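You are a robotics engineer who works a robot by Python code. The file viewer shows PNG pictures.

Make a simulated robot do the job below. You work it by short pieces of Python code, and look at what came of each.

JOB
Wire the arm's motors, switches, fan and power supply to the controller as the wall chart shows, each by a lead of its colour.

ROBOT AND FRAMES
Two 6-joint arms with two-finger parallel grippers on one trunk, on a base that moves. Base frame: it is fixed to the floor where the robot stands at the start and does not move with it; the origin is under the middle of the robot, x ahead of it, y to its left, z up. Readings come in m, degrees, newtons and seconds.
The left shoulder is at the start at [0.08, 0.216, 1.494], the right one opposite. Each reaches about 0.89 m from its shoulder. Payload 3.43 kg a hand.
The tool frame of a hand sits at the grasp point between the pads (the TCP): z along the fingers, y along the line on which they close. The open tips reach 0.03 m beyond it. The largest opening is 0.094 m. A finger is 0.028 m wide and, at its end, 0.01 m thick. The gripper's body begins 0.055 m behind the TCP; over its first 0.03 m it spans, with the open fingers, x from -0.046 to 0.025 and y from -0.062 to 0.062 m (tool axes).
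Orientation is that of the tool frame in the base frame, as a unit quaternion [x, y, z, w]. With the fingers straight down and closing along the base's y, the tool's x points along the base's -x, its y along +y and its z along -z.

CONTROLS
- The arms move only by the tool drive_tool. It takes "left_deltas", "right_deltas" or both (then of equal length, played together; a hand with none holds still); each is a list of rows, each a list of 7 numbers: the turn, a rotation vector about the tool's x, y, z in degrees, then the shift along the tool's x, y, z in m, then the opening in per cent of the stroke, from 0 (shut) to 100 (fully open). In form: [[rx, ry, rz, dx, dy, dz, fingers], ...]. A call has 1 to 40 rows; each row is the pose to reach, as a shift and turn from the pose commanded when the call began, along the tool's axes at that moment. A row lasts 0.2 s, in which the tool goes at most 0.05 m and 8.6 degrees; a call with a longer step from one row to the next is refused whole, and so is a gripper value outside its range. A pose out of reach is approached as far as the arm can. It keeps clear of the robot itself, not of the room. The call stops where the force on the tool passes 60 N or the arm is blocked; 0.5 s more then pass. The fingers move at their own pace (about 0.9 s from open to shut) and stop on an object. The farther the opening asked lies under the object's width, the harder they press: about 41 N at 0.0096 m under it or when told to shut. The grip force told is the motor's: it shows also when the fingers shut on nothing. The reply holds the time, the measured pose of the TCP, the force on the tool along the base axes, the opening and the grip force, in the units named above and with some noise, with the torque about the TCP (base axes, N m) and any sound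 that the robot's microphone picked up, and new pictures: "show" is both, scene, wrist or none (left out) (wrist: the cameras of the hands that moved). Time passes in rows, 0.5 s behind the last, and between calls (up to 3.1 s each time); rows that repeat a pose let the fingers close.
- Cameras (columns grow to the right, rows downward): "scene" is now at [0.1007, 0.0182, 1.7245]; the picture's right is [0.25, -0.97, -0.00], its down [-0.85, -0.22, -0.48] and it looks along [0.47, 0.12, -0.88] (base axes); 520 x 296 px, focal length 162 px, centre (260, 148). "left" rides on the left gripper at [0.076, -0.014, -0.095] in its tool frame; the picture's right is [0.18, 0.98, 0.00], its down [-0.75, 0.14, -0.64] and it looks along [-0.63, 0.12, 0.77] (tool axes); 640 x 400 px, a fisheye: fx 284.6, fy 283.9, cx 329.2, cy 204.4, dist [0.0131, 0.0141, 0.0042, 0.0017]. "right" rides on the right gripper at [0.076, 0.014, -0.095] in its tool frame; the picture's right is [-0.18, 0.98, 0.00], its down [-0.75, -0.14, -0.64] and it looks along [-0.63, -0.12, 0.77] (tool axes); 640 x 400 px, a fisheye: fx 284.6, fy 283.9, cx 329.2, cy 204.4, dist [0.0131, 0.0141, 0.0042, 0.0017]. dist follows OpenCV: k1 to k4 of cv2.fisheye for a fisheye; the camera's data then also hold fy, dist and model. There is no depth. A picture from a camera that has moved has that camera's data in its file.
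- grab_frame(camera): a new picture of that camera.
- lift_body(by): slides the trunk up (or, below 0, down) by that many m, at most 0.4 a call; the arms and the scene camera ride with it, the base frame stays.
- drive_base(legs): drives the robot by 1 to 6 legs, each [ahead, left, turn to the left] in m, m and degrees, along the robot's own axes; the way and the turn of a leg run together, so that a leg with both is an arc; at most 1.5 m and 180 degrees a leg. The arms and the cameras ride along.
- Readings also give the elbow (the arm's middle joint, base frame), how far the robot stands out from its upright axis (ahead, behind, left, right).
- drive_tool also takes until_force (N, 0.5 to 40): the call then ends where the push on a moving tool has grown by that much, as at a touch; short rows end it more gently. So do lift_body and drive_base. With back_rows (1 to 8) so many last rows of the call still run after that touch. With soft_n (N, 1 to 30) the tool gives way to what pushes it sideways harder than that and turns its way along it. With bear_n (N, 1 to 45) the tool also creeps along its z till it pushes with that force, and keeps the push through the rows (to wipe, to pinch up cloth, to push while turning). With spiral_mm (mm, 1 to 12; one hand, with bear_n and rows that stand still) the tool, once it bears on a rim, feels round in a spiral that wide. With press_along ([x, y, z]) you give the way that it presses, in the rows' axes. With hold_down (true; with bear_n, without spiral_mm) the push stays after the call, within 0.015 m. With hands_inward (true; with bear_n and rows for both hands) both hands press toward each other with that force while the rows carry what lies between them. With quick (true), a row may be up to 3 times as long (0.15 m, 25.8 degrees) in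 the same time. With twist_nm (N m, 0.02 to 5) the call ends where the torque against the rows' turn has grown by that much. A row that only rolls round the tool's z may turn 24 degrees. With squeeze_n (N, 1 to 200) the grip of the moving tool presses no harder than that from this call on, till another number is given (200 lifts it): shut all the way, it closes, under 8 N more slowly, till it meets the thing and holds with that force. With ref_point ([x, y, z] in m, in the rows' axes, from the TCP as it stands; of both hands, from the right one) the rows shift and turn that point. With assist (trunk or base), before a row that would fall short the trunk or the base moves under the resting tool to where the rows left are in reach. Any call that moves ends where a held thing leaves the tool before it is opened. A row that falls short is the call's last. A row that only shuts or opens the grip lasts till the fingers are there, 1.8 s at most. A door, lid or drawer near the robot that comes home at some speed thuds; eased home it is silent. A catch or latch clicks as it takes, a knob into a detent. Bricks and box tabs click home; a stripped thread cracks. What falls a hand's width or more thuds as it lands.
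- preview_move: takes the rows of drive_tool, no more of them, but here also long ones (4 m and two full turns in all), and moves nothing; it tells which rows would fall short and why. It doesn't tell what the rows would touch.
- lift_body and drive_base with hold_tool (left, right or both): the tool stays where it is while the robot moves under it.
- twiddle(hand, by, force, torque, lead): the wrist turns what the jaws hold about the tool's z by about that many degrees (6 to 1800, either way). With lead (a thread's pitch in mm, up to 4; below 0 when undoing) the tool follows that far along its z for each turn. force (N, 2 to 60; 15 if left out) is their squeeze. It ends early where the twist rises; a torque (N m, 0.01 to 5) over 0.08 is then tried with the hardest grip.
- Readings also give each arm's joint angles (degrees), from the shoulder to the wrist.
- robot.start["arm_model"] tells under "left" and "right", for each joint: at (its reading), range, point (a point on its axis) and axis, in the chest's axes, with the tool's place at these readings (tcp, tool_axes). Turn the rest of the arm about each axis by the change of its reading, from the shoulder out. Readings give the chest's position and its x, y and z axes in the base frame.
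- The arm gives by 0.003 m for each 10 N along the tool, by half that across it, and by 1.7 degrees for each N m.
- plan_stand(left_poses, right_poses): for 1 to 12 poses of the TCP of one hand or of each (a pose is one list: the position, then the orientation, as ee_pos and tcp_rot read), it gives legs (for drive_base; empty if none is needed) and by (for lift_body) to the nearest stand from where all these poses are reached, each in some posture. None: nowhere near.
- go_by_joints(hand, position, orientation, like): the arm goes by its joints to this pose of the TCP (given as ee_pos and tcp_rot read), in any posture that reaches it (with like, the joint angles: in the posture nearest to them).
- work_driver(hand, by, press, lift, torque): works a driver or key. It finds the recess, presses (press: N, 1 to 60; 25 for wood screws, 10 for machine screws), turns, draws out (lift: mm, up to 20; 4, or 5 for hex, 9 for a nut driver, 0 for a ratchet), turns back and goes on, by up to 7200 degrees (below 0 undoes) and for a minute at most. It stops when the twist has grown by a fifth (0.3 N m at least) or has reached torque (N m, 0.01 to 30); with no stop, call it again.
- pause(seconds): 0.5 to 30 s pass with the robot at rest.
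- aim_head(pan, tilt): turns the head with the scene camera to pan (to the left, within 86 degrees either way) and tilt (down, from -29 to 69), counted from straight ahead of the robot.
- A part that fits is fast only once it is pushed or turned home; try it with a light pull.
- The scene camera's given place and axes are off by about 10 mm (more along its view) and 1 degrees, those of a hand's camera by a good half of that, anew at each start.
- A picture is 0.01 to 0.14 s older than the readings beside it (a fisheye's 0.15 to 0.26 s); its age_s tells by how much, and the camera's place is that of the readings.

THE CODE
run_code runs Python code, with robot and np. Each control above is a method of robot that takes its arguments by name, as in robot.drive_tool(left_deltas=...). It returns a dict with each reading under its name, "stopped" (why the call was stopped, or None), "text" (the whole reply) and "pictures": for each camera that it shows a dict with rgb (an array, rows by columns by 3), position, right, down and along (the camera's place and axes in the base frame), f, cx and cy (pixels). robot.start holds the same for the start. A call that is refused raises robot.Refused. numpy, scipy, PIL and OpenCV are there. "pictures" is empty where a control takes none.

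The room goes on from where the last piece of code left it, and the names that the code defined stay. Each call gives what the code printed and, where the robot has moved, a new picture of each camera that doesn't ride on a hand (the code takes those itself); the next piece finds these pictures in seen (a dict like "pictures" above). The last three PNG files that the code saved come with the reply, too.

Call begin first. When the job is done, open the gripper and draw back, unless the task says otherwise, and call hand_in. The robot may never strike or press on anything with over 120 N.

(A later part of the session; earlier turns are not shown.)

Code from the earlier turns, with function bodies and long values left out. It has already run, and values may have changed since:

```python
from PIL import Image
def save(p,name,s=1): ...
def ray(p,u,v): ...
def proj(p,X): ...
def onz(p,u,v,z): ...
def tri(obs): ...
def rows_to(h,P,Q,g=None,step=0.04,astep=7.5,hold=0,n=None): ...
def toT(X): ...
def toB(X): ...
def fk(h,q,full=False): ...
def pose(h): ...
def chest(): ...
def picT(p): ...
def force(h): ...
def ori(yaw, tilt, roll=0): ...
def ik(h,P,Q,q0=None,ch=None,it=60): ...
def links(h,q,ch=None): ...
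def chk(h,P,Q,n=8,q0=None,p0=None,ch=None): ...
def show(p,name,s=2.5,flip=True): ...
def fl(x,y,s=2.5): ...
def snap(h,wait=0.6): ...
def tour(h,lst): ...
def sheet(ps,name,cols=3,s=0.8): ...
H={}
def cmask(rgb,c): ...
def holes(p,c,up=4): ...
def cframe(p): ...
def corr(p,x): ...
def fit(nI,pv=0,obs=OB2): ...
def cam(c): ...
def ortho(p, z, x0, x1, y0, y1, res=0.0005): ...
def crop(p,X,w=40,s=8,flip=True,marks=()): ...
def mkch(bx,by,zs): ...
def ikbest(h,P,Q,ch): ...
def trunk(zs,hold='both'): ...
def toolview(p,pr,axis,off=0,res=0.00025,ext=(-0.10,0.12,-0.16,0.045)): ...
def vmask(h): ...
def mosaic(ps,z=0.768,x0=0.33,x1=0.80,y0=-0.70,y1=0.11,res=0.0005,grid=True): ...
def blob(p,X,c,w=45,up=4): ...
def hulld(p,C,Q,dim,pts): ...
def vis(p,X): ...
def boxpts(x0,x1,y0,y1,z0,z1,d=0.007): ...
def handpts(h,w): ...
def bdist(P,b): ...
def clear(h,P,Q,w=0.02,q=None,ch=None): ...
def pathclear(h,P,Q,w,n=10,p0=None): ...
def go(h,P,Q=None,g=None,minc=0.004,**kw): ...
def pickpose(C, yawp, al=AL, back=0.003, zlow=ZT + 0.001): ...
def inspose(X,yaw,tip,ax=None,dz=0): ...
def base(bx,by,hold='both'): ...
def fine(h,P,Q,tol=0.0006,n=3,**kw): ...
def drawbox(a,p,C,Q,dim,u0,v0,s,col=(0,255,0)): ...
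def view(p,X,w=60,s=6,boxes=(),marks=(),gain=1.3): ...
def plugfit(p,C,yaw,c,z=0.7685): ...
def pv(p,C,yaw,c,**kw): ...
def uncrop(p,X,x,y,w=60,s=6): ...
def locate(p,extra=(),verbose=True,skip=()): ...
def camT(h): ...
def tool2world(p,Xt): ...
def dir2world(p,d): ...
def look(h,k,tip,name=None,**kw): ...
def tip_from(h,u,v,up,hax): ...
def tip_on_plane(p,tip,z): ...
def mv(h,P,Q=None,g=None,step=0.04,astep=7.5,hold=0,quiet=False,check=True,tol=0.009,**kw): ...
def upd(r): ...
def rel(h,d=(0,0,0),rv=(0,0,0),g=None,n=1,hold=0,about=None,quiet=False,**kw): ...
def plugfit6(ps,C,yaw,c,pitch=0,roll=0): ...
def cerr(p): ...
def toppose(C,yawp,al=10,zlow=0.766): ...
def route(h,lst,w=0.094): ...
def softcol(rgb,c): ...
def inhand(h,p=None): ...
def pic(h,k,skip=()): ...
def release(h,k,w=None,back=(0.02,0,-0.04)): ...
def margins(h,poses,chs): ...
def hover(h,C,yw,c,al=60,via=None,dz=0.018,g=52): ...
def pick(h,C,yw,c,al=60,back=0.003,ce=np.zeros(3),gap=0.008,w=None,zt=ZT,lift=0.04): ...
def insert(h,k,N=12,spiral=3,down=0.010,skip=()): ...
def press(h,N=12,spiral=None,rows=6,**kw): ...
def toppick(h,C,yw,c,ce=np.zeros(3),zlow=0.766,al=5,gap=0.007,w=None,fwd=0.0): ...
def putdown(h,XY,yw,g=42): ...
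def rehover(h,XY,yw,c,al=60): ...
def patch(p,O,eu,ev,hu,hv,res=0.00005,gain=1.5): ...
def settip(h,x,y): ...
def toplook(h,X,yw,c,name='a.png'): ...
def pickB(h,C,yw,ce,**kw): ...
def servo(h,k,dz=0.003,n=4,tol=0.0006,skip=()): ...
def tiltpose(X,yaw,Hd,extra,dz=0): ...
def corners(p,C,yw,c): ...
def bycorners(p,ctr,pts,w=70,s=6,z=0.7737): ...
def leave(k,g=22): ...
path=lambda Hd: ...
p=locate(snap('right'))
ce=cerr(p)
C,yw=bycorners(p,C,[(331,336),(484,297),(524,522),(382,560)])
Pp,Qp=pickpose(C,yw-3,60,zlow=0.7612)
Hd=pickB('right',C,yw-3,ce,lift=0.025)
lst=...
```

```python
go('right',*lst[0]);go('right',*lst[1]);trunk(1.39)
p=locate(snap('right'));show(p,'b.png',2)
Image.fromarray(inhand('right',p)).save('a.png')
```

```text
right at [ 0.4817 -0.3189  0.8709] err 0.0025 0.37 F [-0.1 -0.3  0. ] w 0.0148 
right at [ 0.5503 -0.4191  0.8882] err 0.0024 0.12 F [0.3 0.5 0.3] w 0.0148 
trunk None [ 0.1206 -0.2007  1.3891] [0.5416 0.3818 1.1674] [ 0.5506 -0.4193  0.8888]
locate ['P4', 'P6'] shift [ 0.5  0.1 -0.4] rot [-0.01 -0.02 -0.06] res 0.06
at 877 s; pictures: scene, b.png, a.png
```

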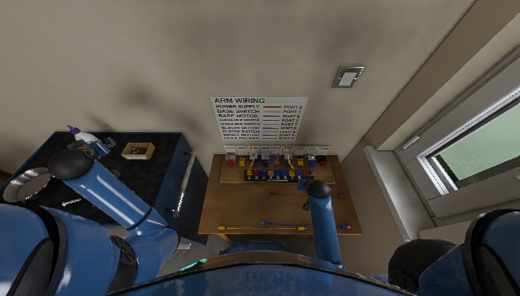

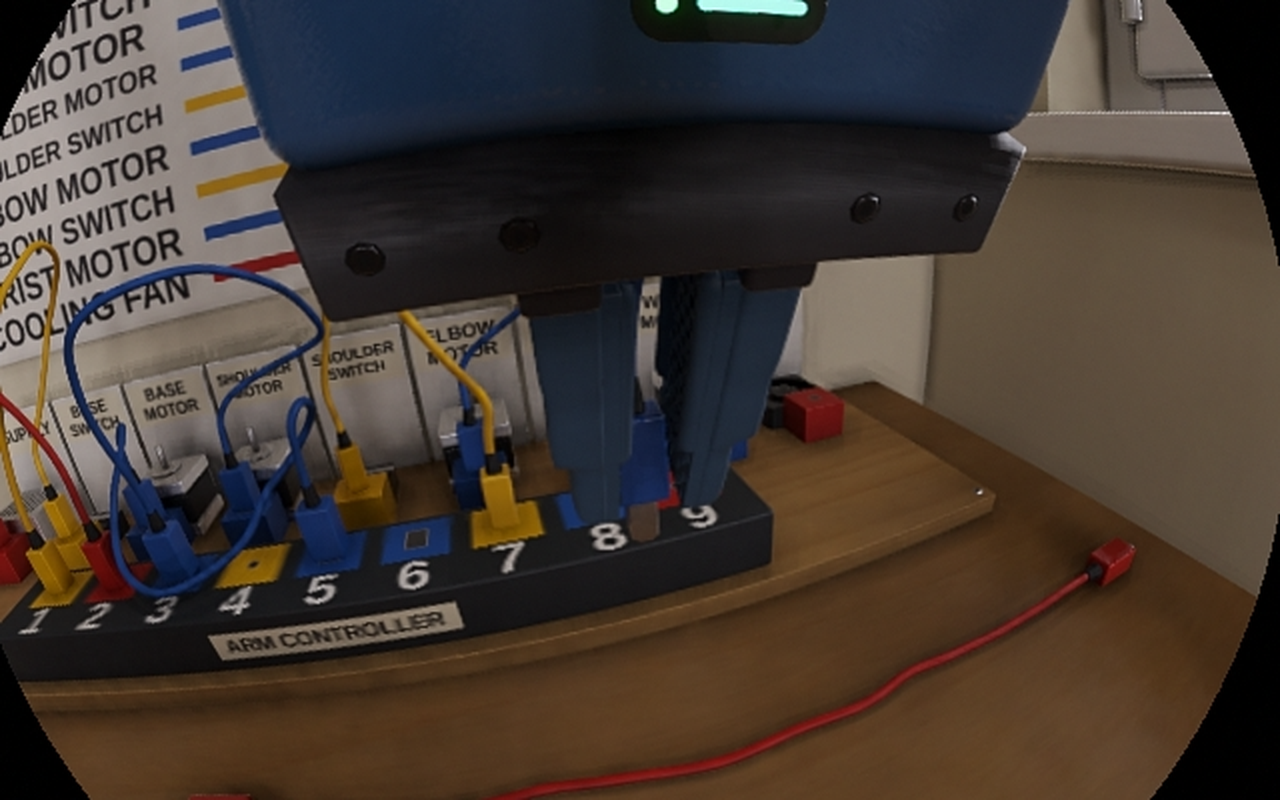

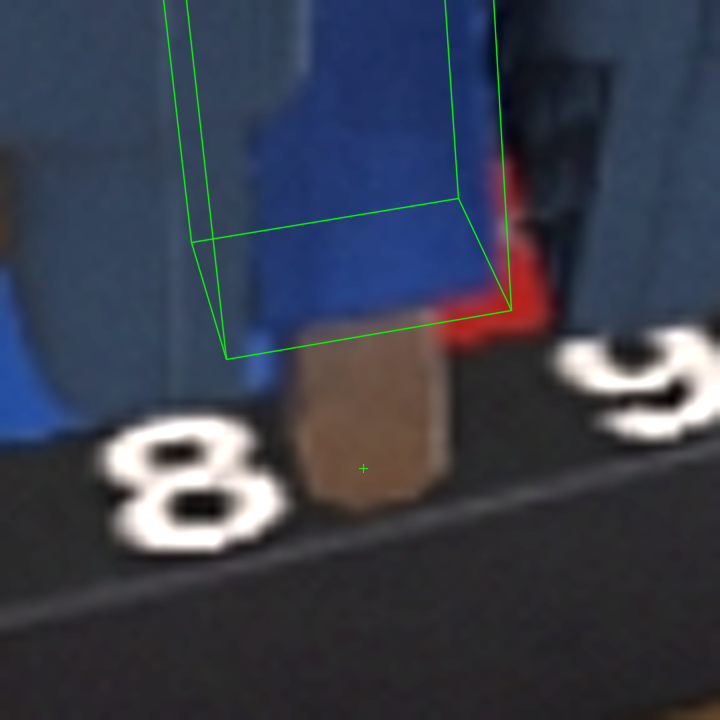

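```python
print(Hd['tip']);settip('right',384,492)
go('right',*inspose(H['P8'],0.6,Hd['tip'],Hd['ax'],dz=0.02),step=0.015,until_force=5)
p=locate(snap('right'));show(p,'b.png',2)
ok,e=insert('right','P8',N=14,spiral=2)
```

```text
[0.0071 0.     0.0539]
tip [ 0.0061 -0.0002  0.052 ]
right at [ 0.6288 -0.418   0.8709] err 0.001 0.28 F [ 0.3  0.4 -0.2] w 0.0148 
locate ['P4', 'P9', 'D9', 'P6', 'P8', 'D8'] shift [-0.3 -1.2 -0. ] rot [0.05 0.14 0.18] res 0.29
locate ['P4', 'P9', 'D9', 'P6', 'P8', 'D8'] shift [-0.3 -0.8  0.1] rot [0.06 0.01 0.16] res 0.35
  tip-hole [ 0.4  0.5 19.9]
  tip-hole [-0.  -0.3  8.3]
  tip-hole [-0.2 -0.3  4.4]
tip-hole [-0.1 -0.3  4.4]
right moved [-0.6  0.1 -9.9] F [ 0.2 -2.3  2.2] w 0.0148 
tip-hole [-0.2 -0.1 -4.9]
   >> heard: snap
press moved [-0.6 -0.7 -7.8] F [-1.3 -0.2  1. ] w 0.0148 stopped in row 6 (right hand): it sank and bears again, or is held from two sides; the com
tip-hole [  0.   -0.1 -11.8]
SNAP
at 891 s; pictures: scene, b.png, a.png
```

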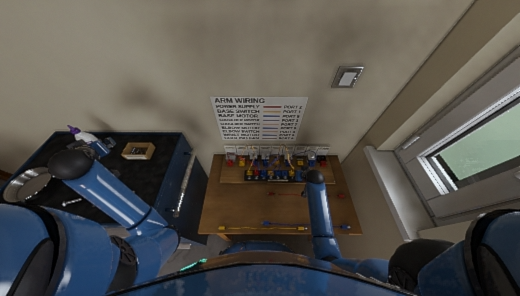

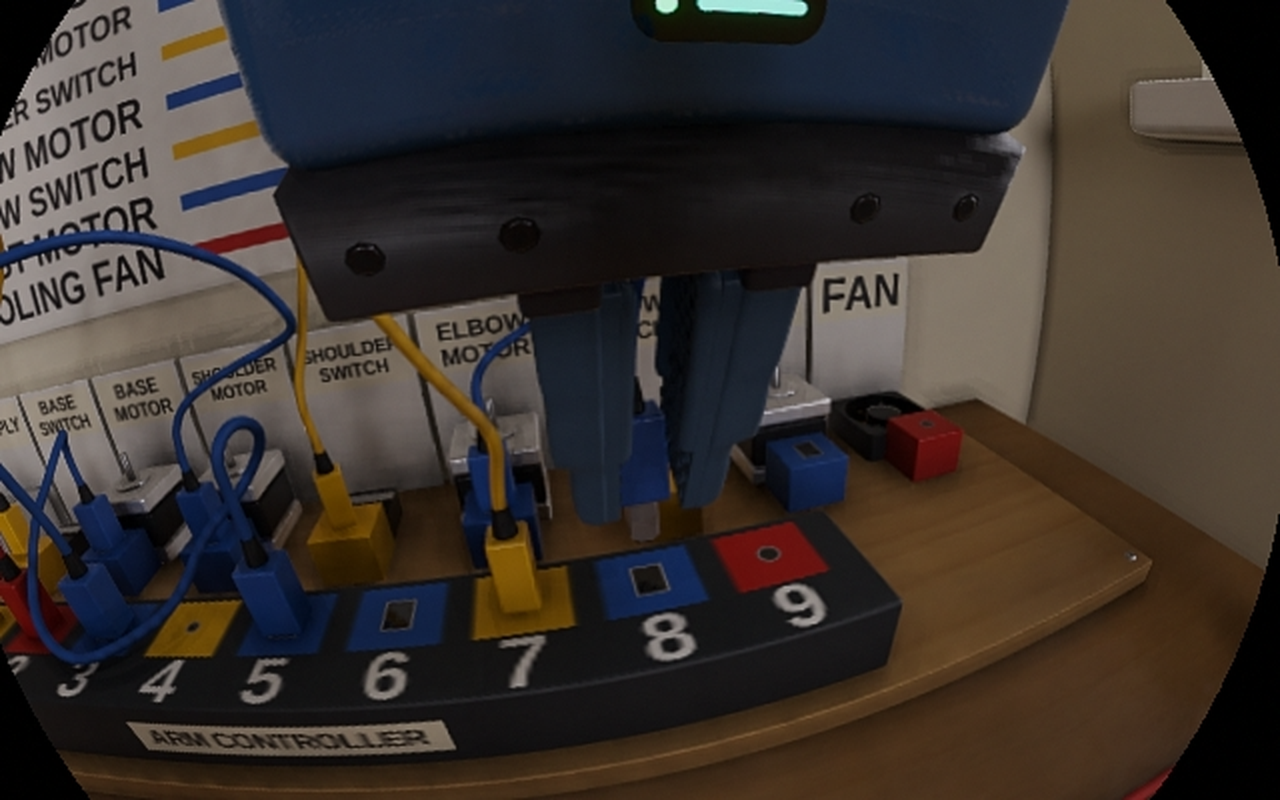

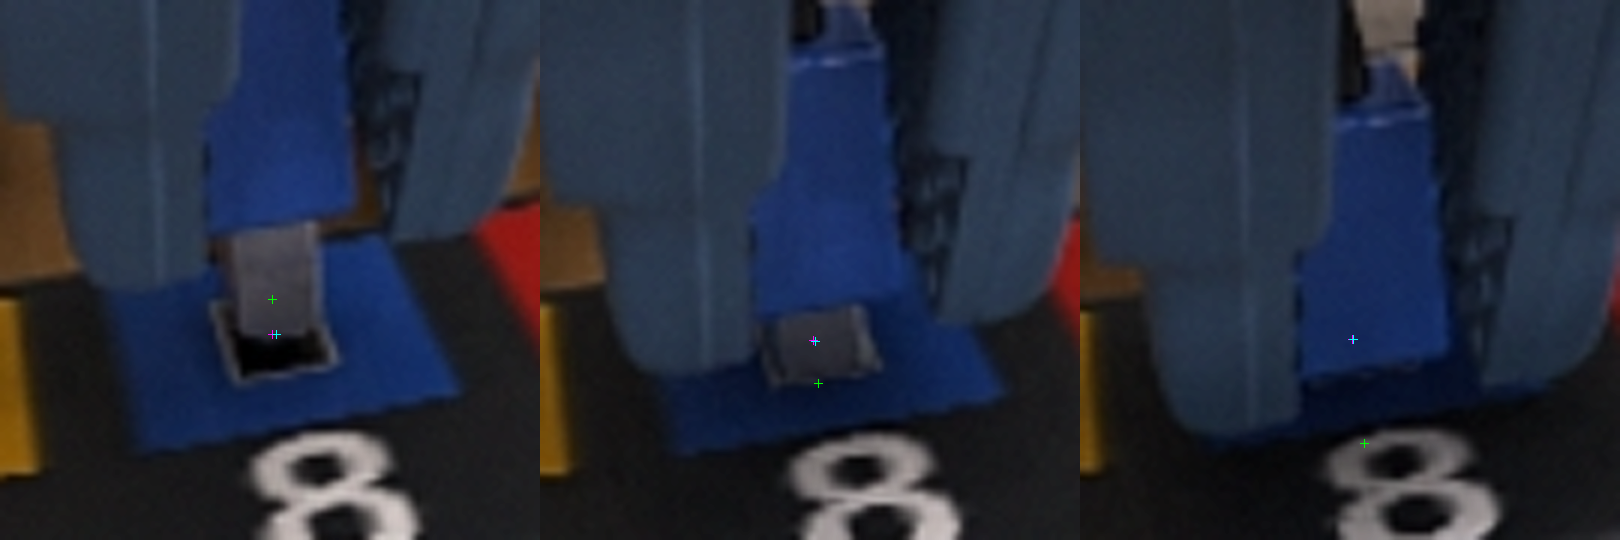

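```python
leave('P8',g=23)
p=locate(snap('right'));show(p,'a.png',2)
print(pose('right')[0])
```

```text
right moved [ 1.1 -0.1 -0.5] F [ 0.4 -0.6  0.9] w 0.0216 
right moved [-18.4   1.3  25.9] F [ 0.1 -0.7 -0.6] w 0.0216 
right moved [-61.2  -5.3  20.1] F [0.6 0.1 0.7] w 0.0216 
locate ['P4', 'P6'] shift [ 0.1 -0.5 -0.5] rot [ 0.02 -0.08 -0.02] res 0.02
[ 0.5482 -0.4238  0.8826]
at 898 s; pictures: scene, a.png
```

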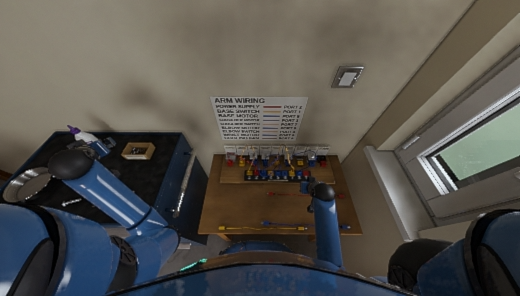

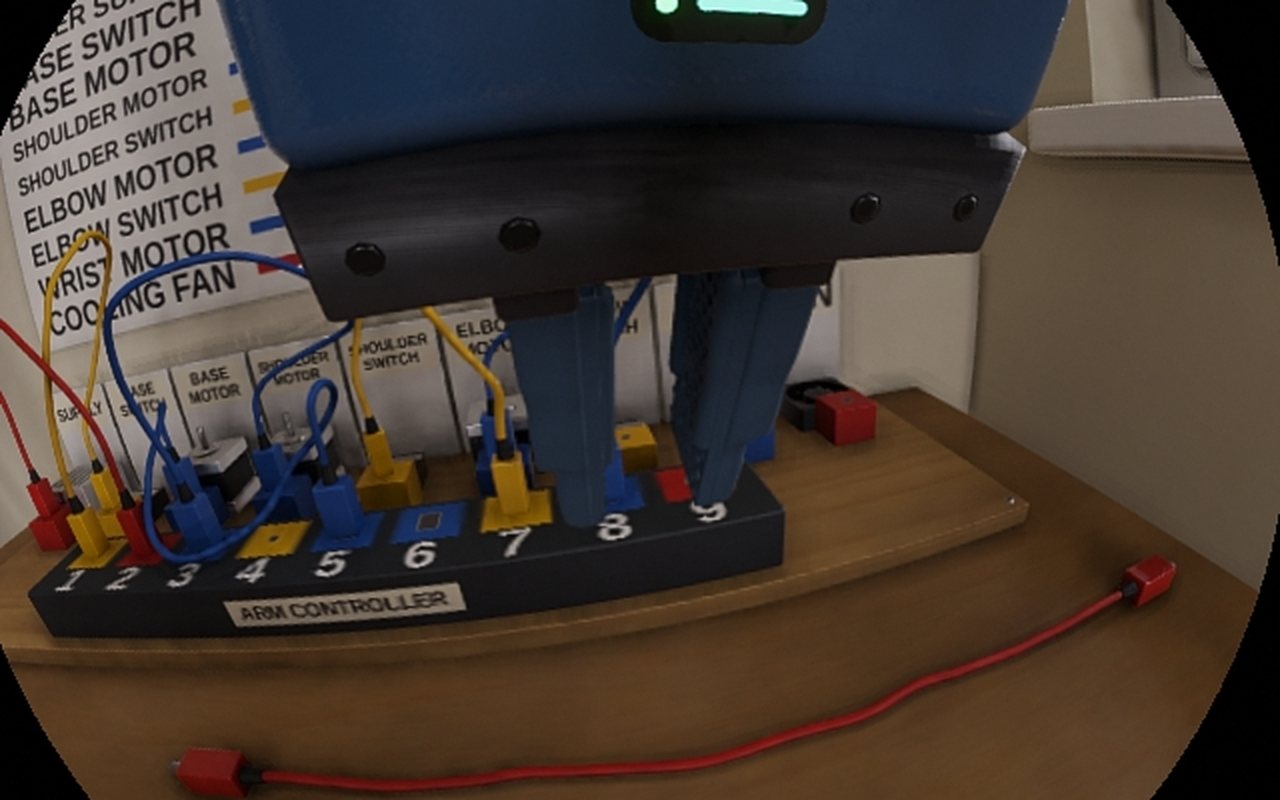

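```python
tp=toppose([0.371,-0.402],90,5,0.767);tp2=toppose([0.46,-0.395],100,5,0.767);tl=toppose([0.371,-0.402],90,15,0.767)
pk=pickpose([0.367,-0.017],90,60);pk2=pickpose([0.367,-0.03],105,60)
poses=[tp,(tp[0]+[0,0,0.07],tp[1]),(tl[0]+[0,0,0.05],tl[1]),tp2,pk,(pk[0]+[0,0,0.05],pk[1]),pk2]
margins('right',poses,[(0.12,-0.2,z) for z in (1.39,1.42,1.45,1.48,1.51)])
```

```text
(0.12, -0.2, 1.39) [27, 15, 15, 22, 55, 52, 56]
(0.12, -0.2, 1.42) [32, 20, 20, 27, 57, 54, 58]
(0.12, -0.2, 1.45) [37, 26, 25, 33, 57, 56, 56]
(0.12, -0.2, 1.48) [41, 31, 30, 38, 50, 57, 43]
(0.12, -0.2, 1.51) [43, 36, 35, 44, 34, 57, 17]
at 898 s; pictures: none, as the robot has not moved
```

```python
go('right',[0.50,-0.42,0.88],ori(-30,10),g=55,quiet=True)
trunk(1.44)
go('right',[0.43,-0.41,0.87],ori(-70,-10),quiet=True)
p,C,yw,ce=toplook('right',[0.371,-0.402],90,'Y');show(p,'b.png',2)
```

```text
trunk None [ 0.1201 -0.2002  1.4361] [0.5421 0.3819 1.1663] [ 0.499  -0.4224  0.8796]
no holes
plug [ 0.3711 -0.4012  0.7685] 88.5 res 0.57
at 904 s; pictures: scene, a.png, b.png
```

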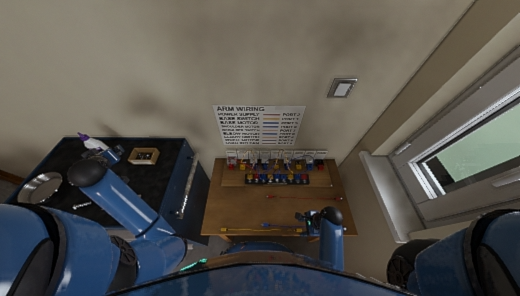

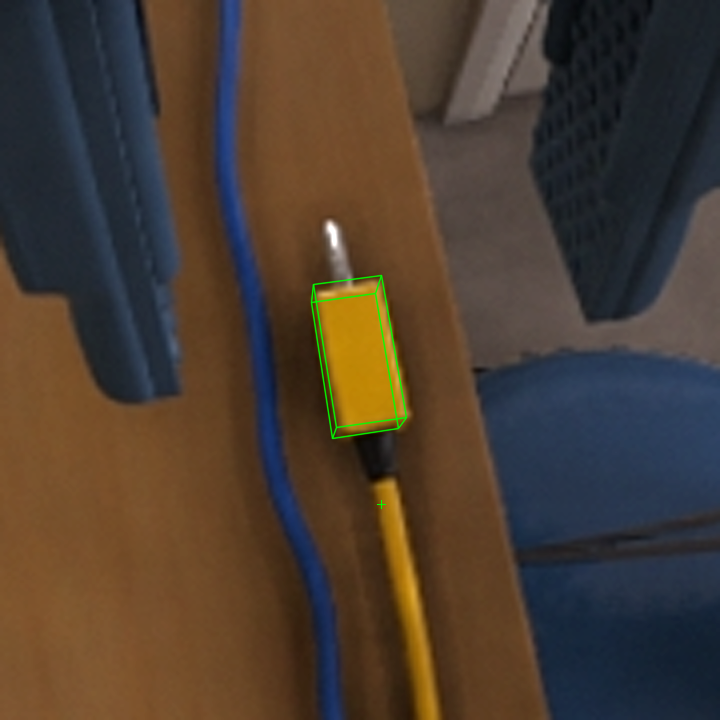

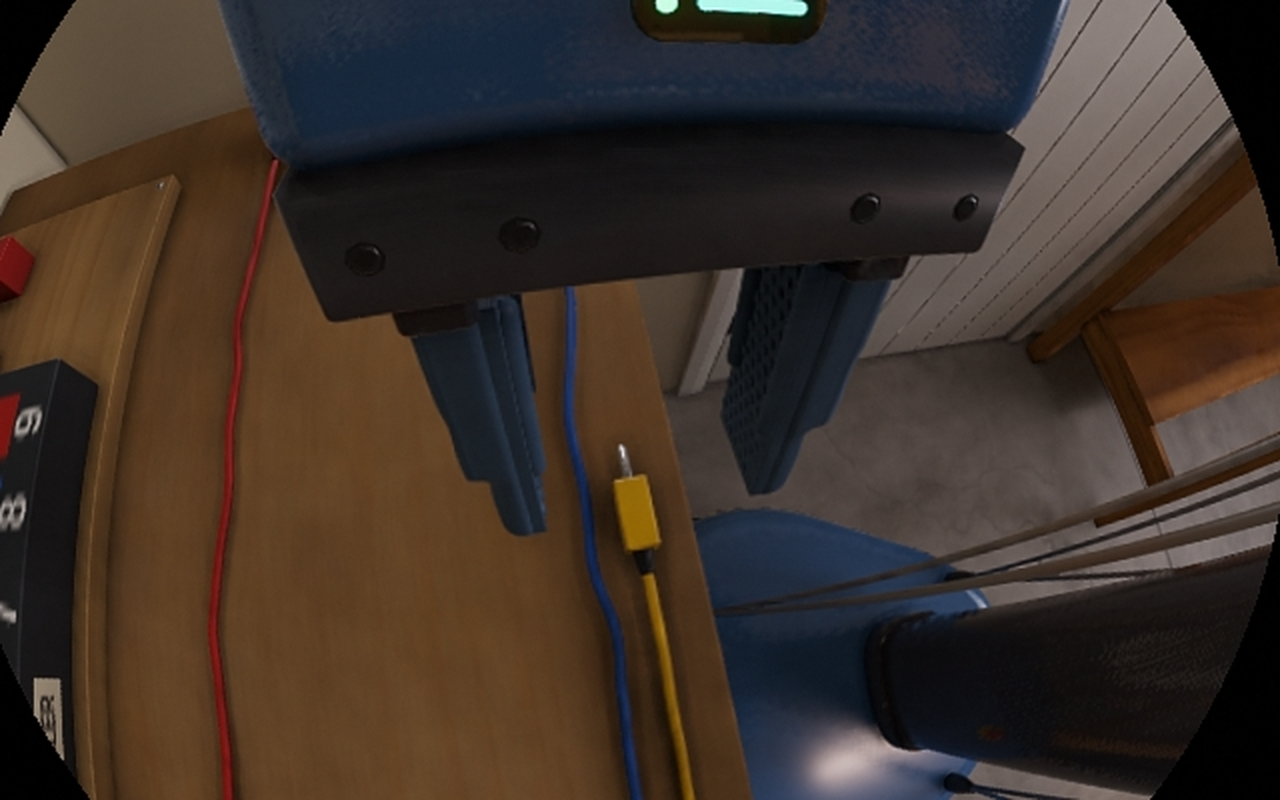

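```python
toppick('right',C,yw,'Y',ce,zlow=0.7668)
P,Q=pose('right')
go('right',P+[0.005,0.01,0.04],Q,quiet=True)
go('right',[0.46,-0.385,0.885],ori(-77,-5),step=0.025,quiet=True)
p=snap('right');show(p,'b.png',2)
```

```text
right at [ 0.3696 -0.402   0.7948] err 0.0023 0.32 F [-0.2 -0.2  0.1] w 0.0188 
dz -0.0031
right moved [0.2 0.1 0.4] F [-0.9 -1.1 -0.5] w 0.0107
at 914 s; pictures: scene, b.png
```

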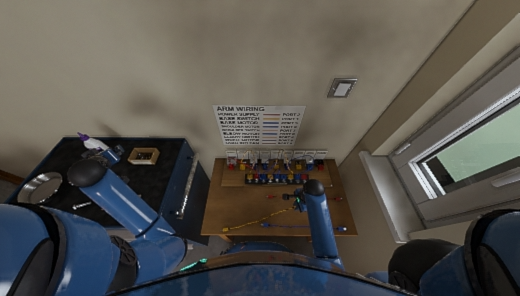

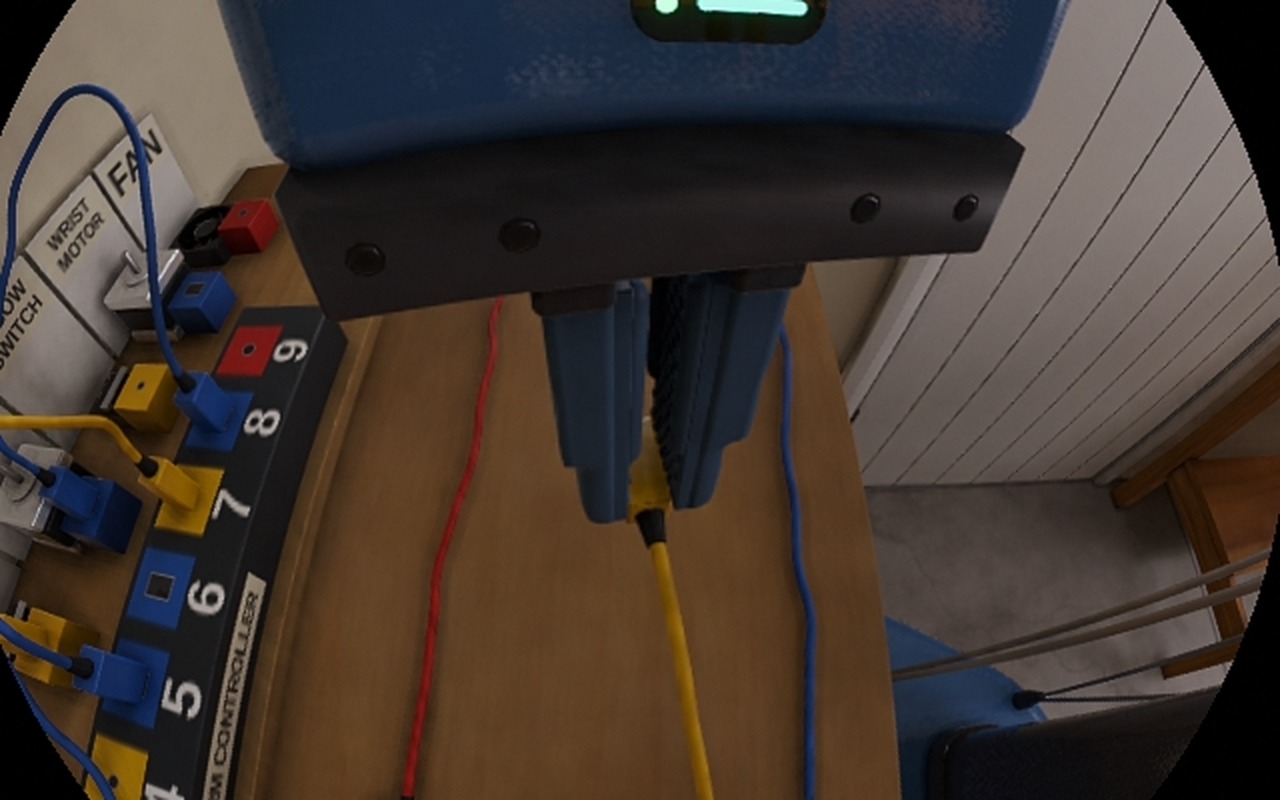

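```python
go('right',[0.47,-0.435,0.865],ori(-77,-5),step=0.02,quiet=True)
putdown('right',[0.47,-0.44],103,g=35)
rel('right',[0,0,0.04],n=2,quiet=True)
go('right',[0.44,-0.27,0.87],ori(-78,-35),g=55,quiet=True)
p=locate(snap('right'));show(p,'b.png',2)
```

```text
right moved [-2.5 -0.1 -6.3] F [-0.4 -0.5  1. ] w 0.0107 stopped in row 5 (right hand): the force on the tool changed by as muc
down 0.002
locate ['P6'] shift [ 0.3 -0.4  0.5] rot [-0.05  0.05  0.04] res 0.01
at 923 s; pictures: scene, b.png
```

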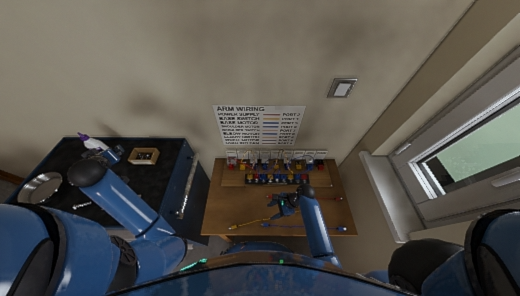

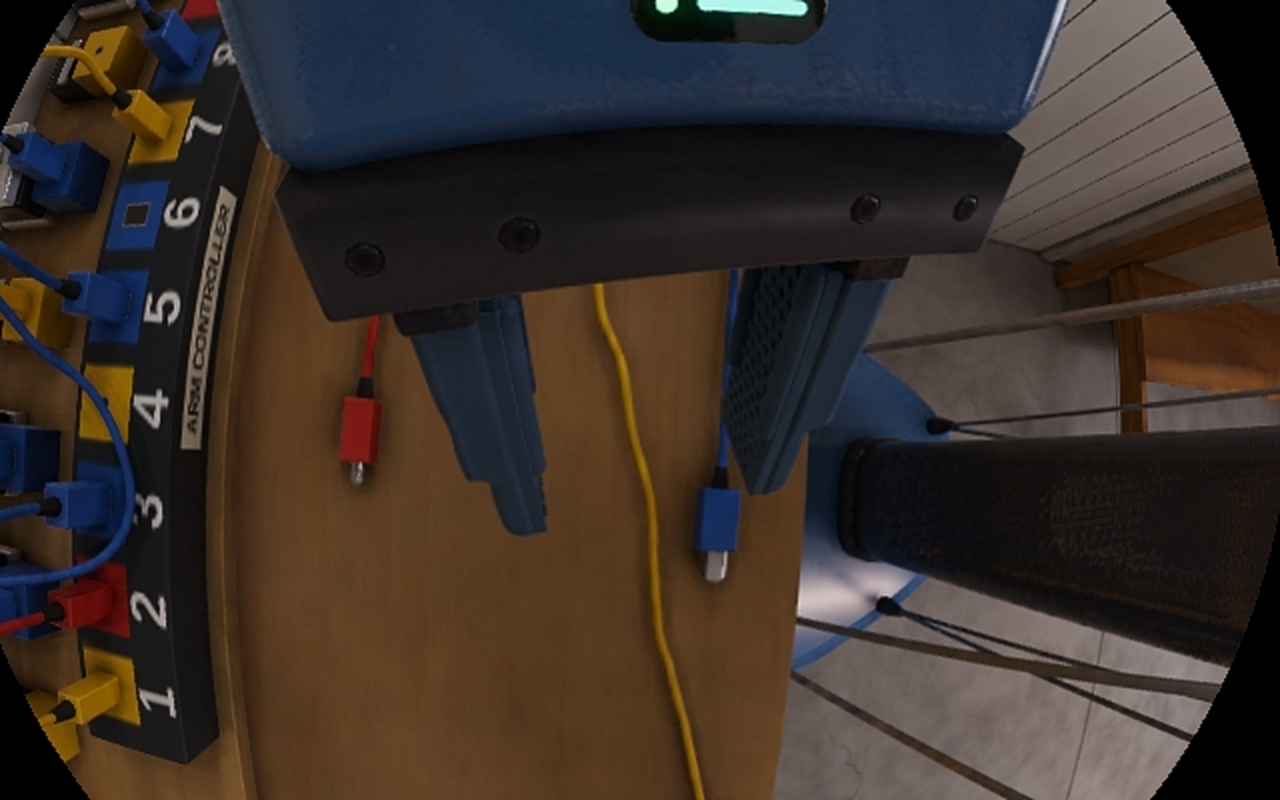

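```python
Pp,Qp=pickpose([0.378,-0.07],102,60,zlow=0.7612)
go('right',Pp+[0,0,0.05],Qp,quiet=True)
p=locate(snap('right'));show(p,'b.png',2)
```

```text
no holes
at 925 s; pictures: scene, b.png
```

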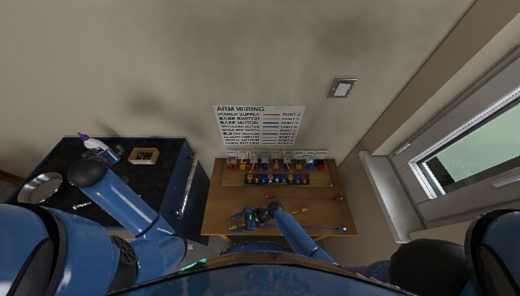

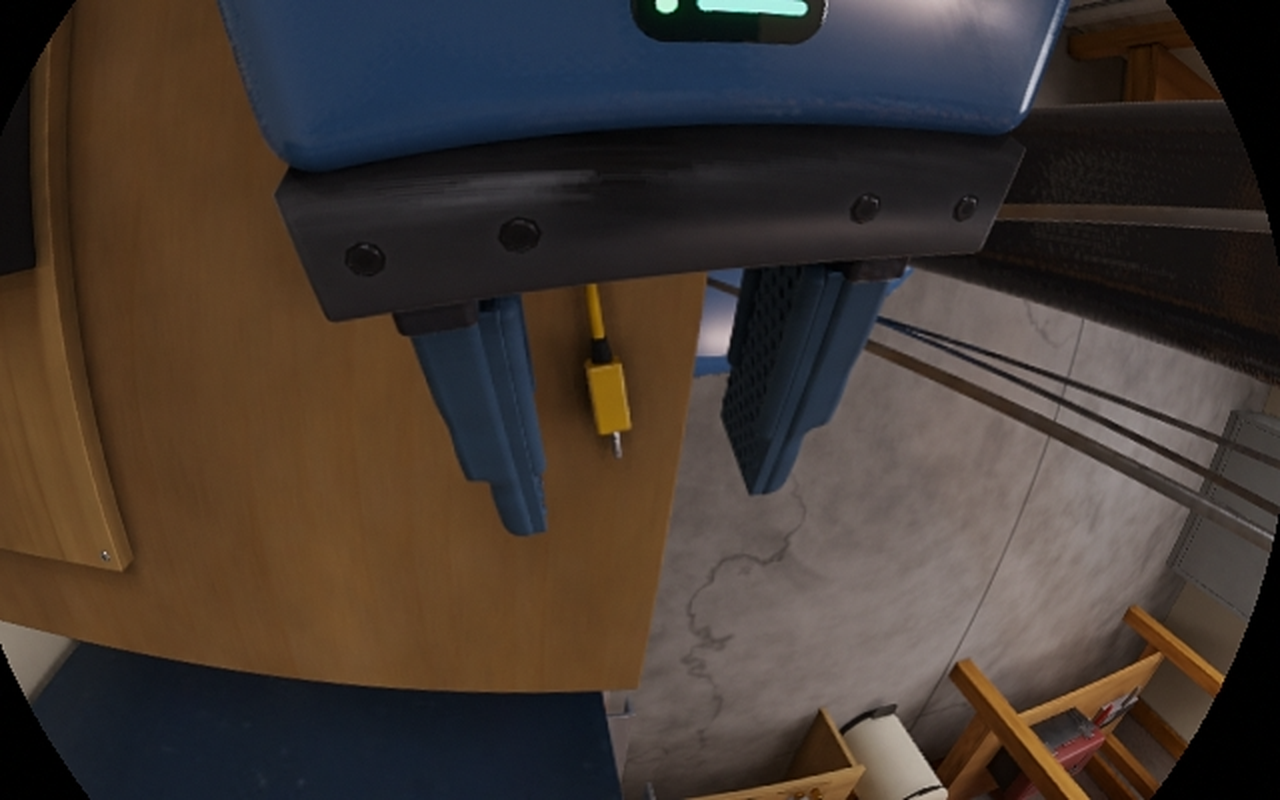

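```python
X=onz(p,*fl(609,397,2),0.7737);C,yw=plugfit(p,X,102,'Y')
p,C,yw,ce=hover('right',C,yw,'Y',g=55)
```

```text
plug [ 0.3802 -0.0679  0.7685] 107.0 res 0.7
no holes
plug [ 0.3807 -0.0696  0.7685] 103.4 res 1.87
ce [0.0022 0.0003 0.0016]
at 927 s; pictures: scene, a.png
```

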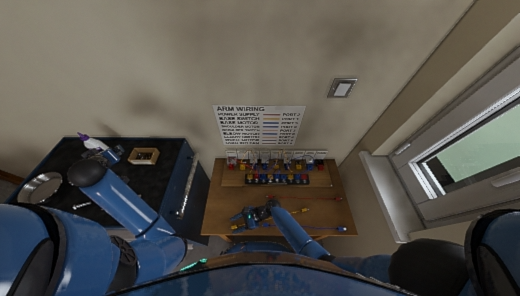

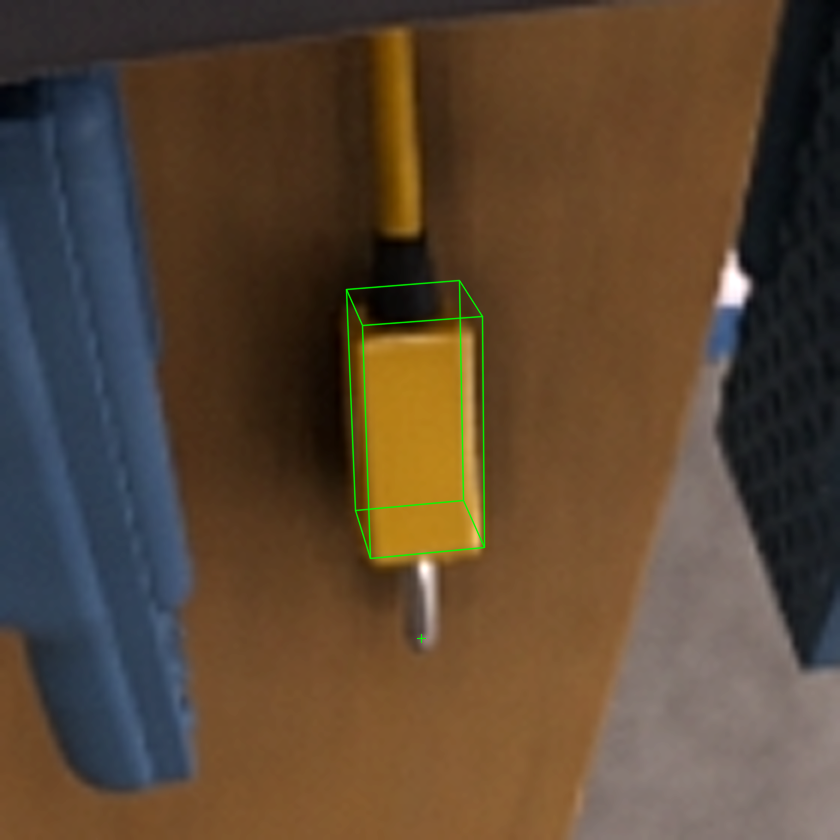

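```python
C,yw=bycorners(p,C,[(358,337),(475,330),(484,556),(370,566)])
Hd=pick('right',C,yw,'Y',back=0.004,ce=ce)
Image.fromarray(inhand('right')).save('a.png')
lst=[(pose('right')[0]+[0.06,-0.03,0.04],ori(-70,-50)),inspose([0.50,-0.25,0.88],-25,Hd['tip'],Hd['ax']),inspose([0.56,-0.42,0.88],-5,Hd['tip'],Hd['ax'])]
print(route('right',lst,w=0.012))
```

```text
corners [ 0.3806 -0.0681  0.7685] 104.7 len 0.0253
right at [ 0.3844 -0.0907  0.7869] err 0.0023 0.26 F [0.7 0.1 0.6] w 0.0198 stopped in row 10 (right hand): the force on the tool changed by as mu
corner z 0.7597
right moved [-0.1  0.5  0. ] F [ 1.  -0.2  0.6] w 0.0107 
[ 0.445 -0.121  0.867] [-26.  -2.   0.  86.  50. -81.  89.] 0.0 34.2 (0.0413, 'finger', 'table')
[ 0.481 -0.241  0.929] [-49. -11.   0. 113. -29. -93.  70.] 0.0 19.1 (0.0787, 'finger', 'table')
[ 0.539 -0.418  0.929] [ -2. -19.   0. 120.  -4. -71.   7.] 0.0 25.2 (0.1155, 'finger', 'ctrl')
True
at 935 s; pictures: scene, a.png
```

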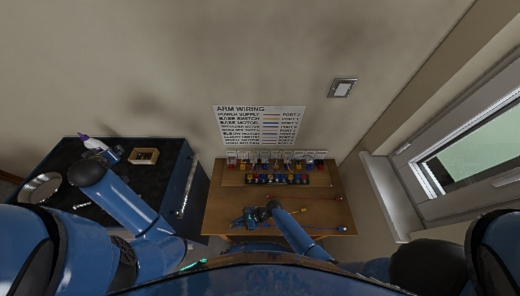

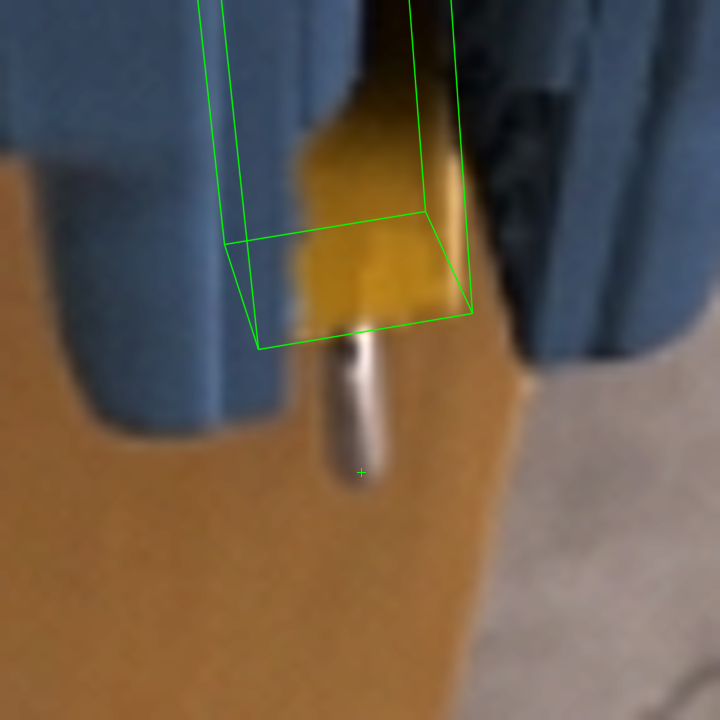

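```python
settip('right',358,487)
go('right',*lst[0],quiet=True);go('right',*lst[1],quiet=True)
trunk(1.42)
p=snap('right');show(p,'b.png',2)
s=robot.grab_frame(camera='scene')['pictures']['scene']['rgb']
Image.fromarray(s[130:250,190:370]).resize((1080,720),Image.LANCZOS).save('a.png')
```

```text
tip [0.0069 0.0003 0.054 ]
trunk None [ 0.1202 -0.201   1.4226] [0.542  0.382  1.1671] [ 0.4832 -0.2441  0.9287]
at 941 s; pictures: scene, b.png, a.png
```

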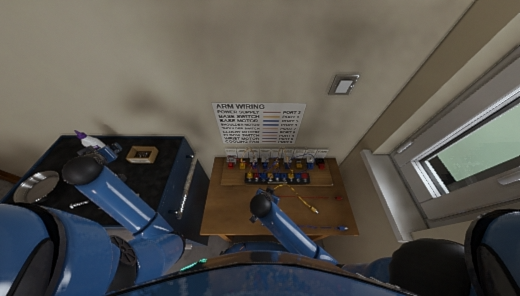

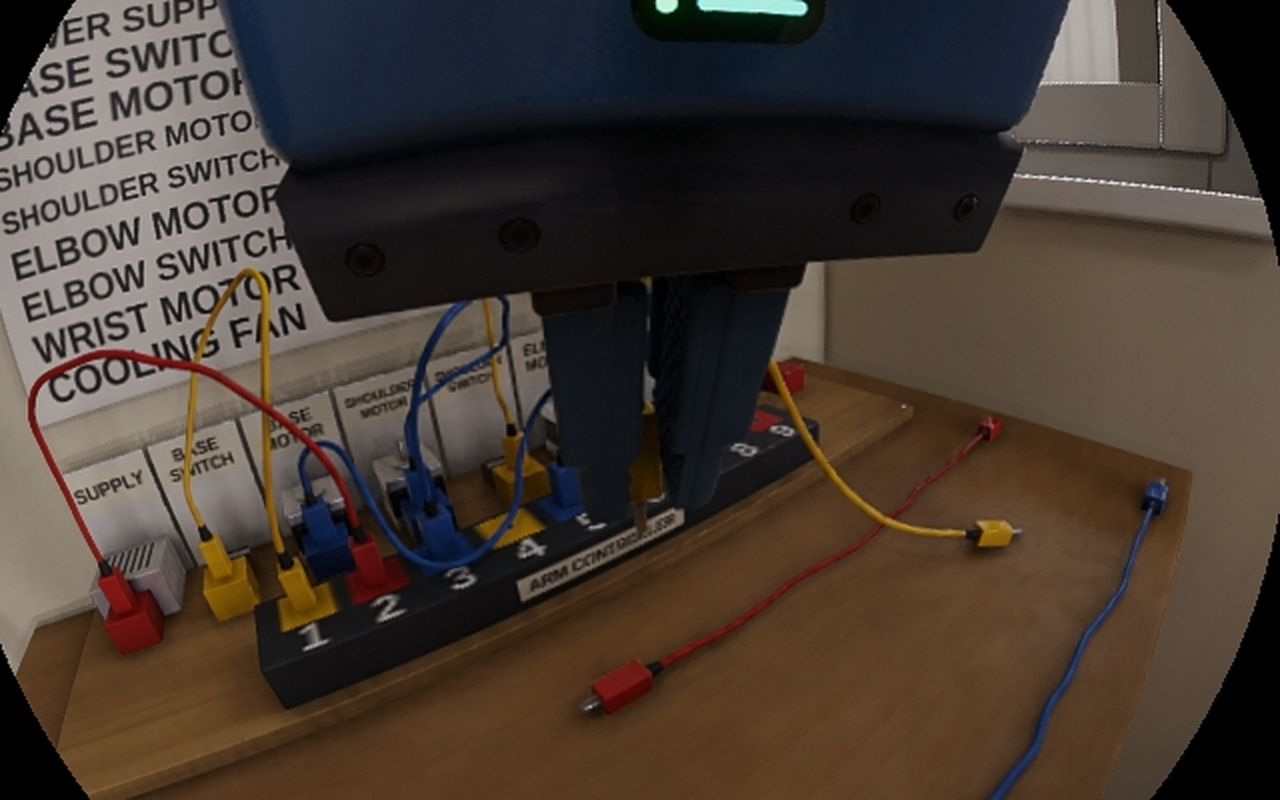

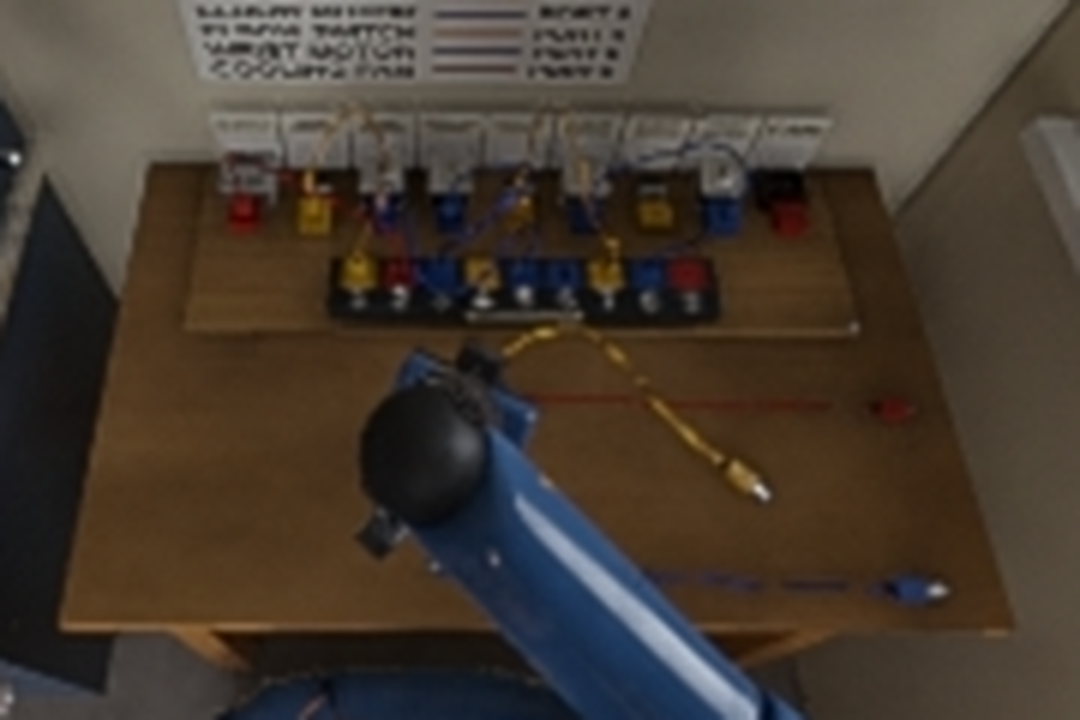

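```python
T=Hd['tip'];A=Hd['ax']
lst=[inspose([0.56,-0.42,0.88],-5,T,A),inspose([0.60,-0.54,0.85],10,T,A),inspose([0.68,-0.55,0.828],15,T,A),inspose([0.715,-0.52,0.822],20,T,A),inspose(H['D7'],20,T,A,dz=0.02)]
print(route('right',lst,w=0.012))
go('right',*lst[0],quiet=True);trunk(1.39);go('right',*lst[1],quiet=True)
p=locate(snap('right'));show(p,'b.png',2)
```

```text
[ 0.539 -0.418  0.93 ] [ -1. -19.   0. 123.  -3. -74.   7.] 0.0 23.5 (0.1164, 'finger', 'ctrl')
[ 0.579 -0.544  0.9  ] [ 28.  -7.   0. 107.  18. -76. -38.] 0.0 25.7 (0.0804, 'arm', 'sill')
[ 0.66  -0.556  0.878] [ 25.   6.   0.  88.  20. -72. -42.] 0.0002 39.3 (0.0533, 'arm', 'sill')
[ 0.695 -0.528  0.872] [ 20.  11.   0.  81.  20. -70. -44.] 0.0001 43.6 (0.0387, 'finger', 'S8')
[ 0.701 -0.445  0.867] [  9.   8.   0.  84.  15. -66. -32.] 0.0001 45.9 (0.0307, 'finger', 'S8')
True
trunk None [ 0.121  -0.2014  1.3877] [0.5422 0.3821 1.1671] [ 0.5398 -0.4173  0.9327]
locate ['P9', 'P6'] shift [ 0.3  0.3 -0.7] rot [ 0.03 -0.06 -0.02] res 0.06
at 946 s; pictures: scene, b.png
```

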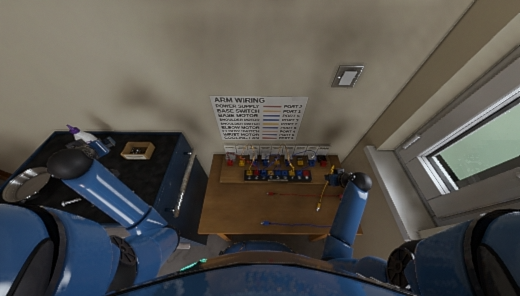

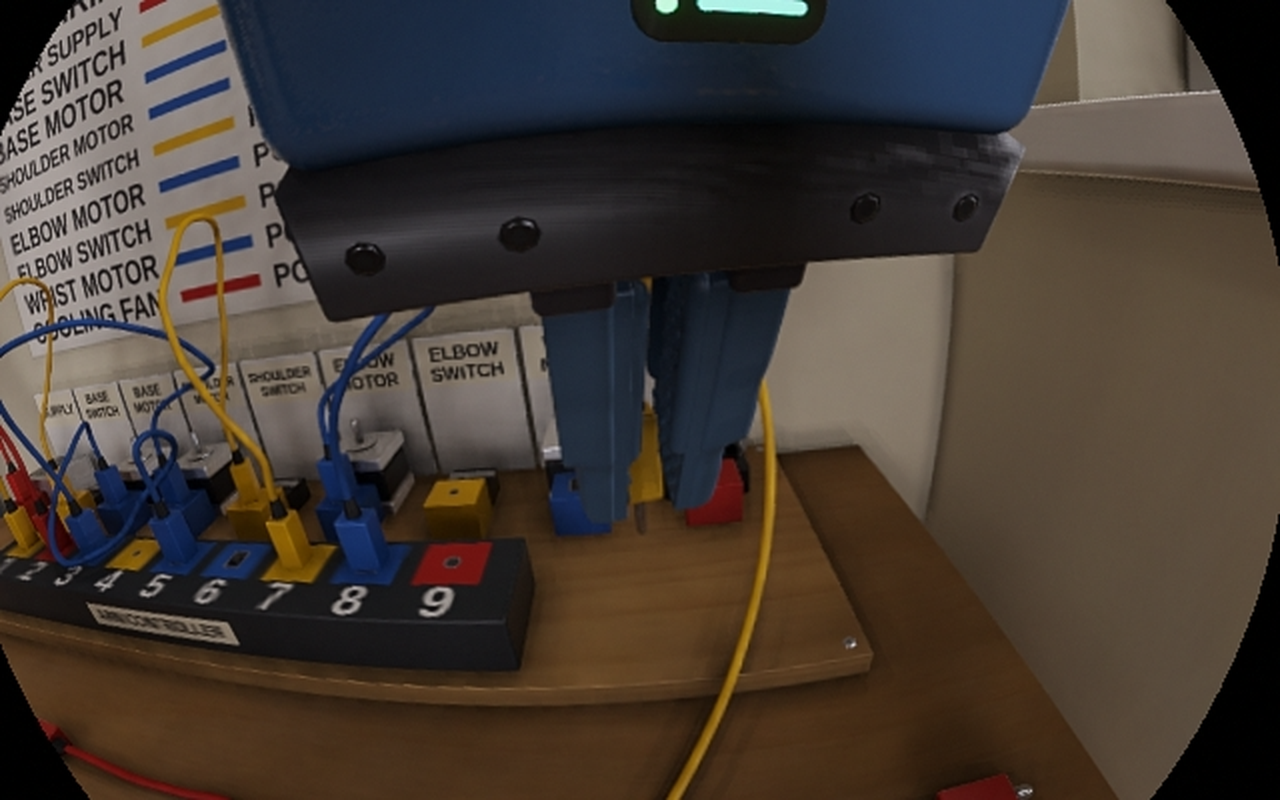

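```python
go('right',*lst[2],step=0.015,until_force=5);go('right',*lst[3],step=0.012,until_force=5)
p1=snap('right')
go('right',*lst[4],step=0.01,until_force=5)
p=locate(snap('right'));show(p,'b.png',2);show(p1,'c.png',1.5)
Image.fromarray(inhand('right',p)).save('a.png')
```

```text
right at [ 0.661  -0.5548  0.8792] err 0.0019 0.08 F [-0.3  0.7  0.1] w 0.0107 
right at [ 0.6965 -0.5278  0.8721] err 0.0013 0.24 F [ 0.2 -0.1  0.1] w 0.0107 
right at [ 0.699  -0.4432  0.8661] err 0.0028 0.34 F [ 0.   1.3 -0.4] w 0.0107 
locate ['P4', 'D7', 'P9', 'D9', 'P6'] shift [-1.6 -0.7  0.7] rot [-0.   -0.1   0.08] res 0.43
at 957 s; pictures: scene, b.png, c.png, a.png
```

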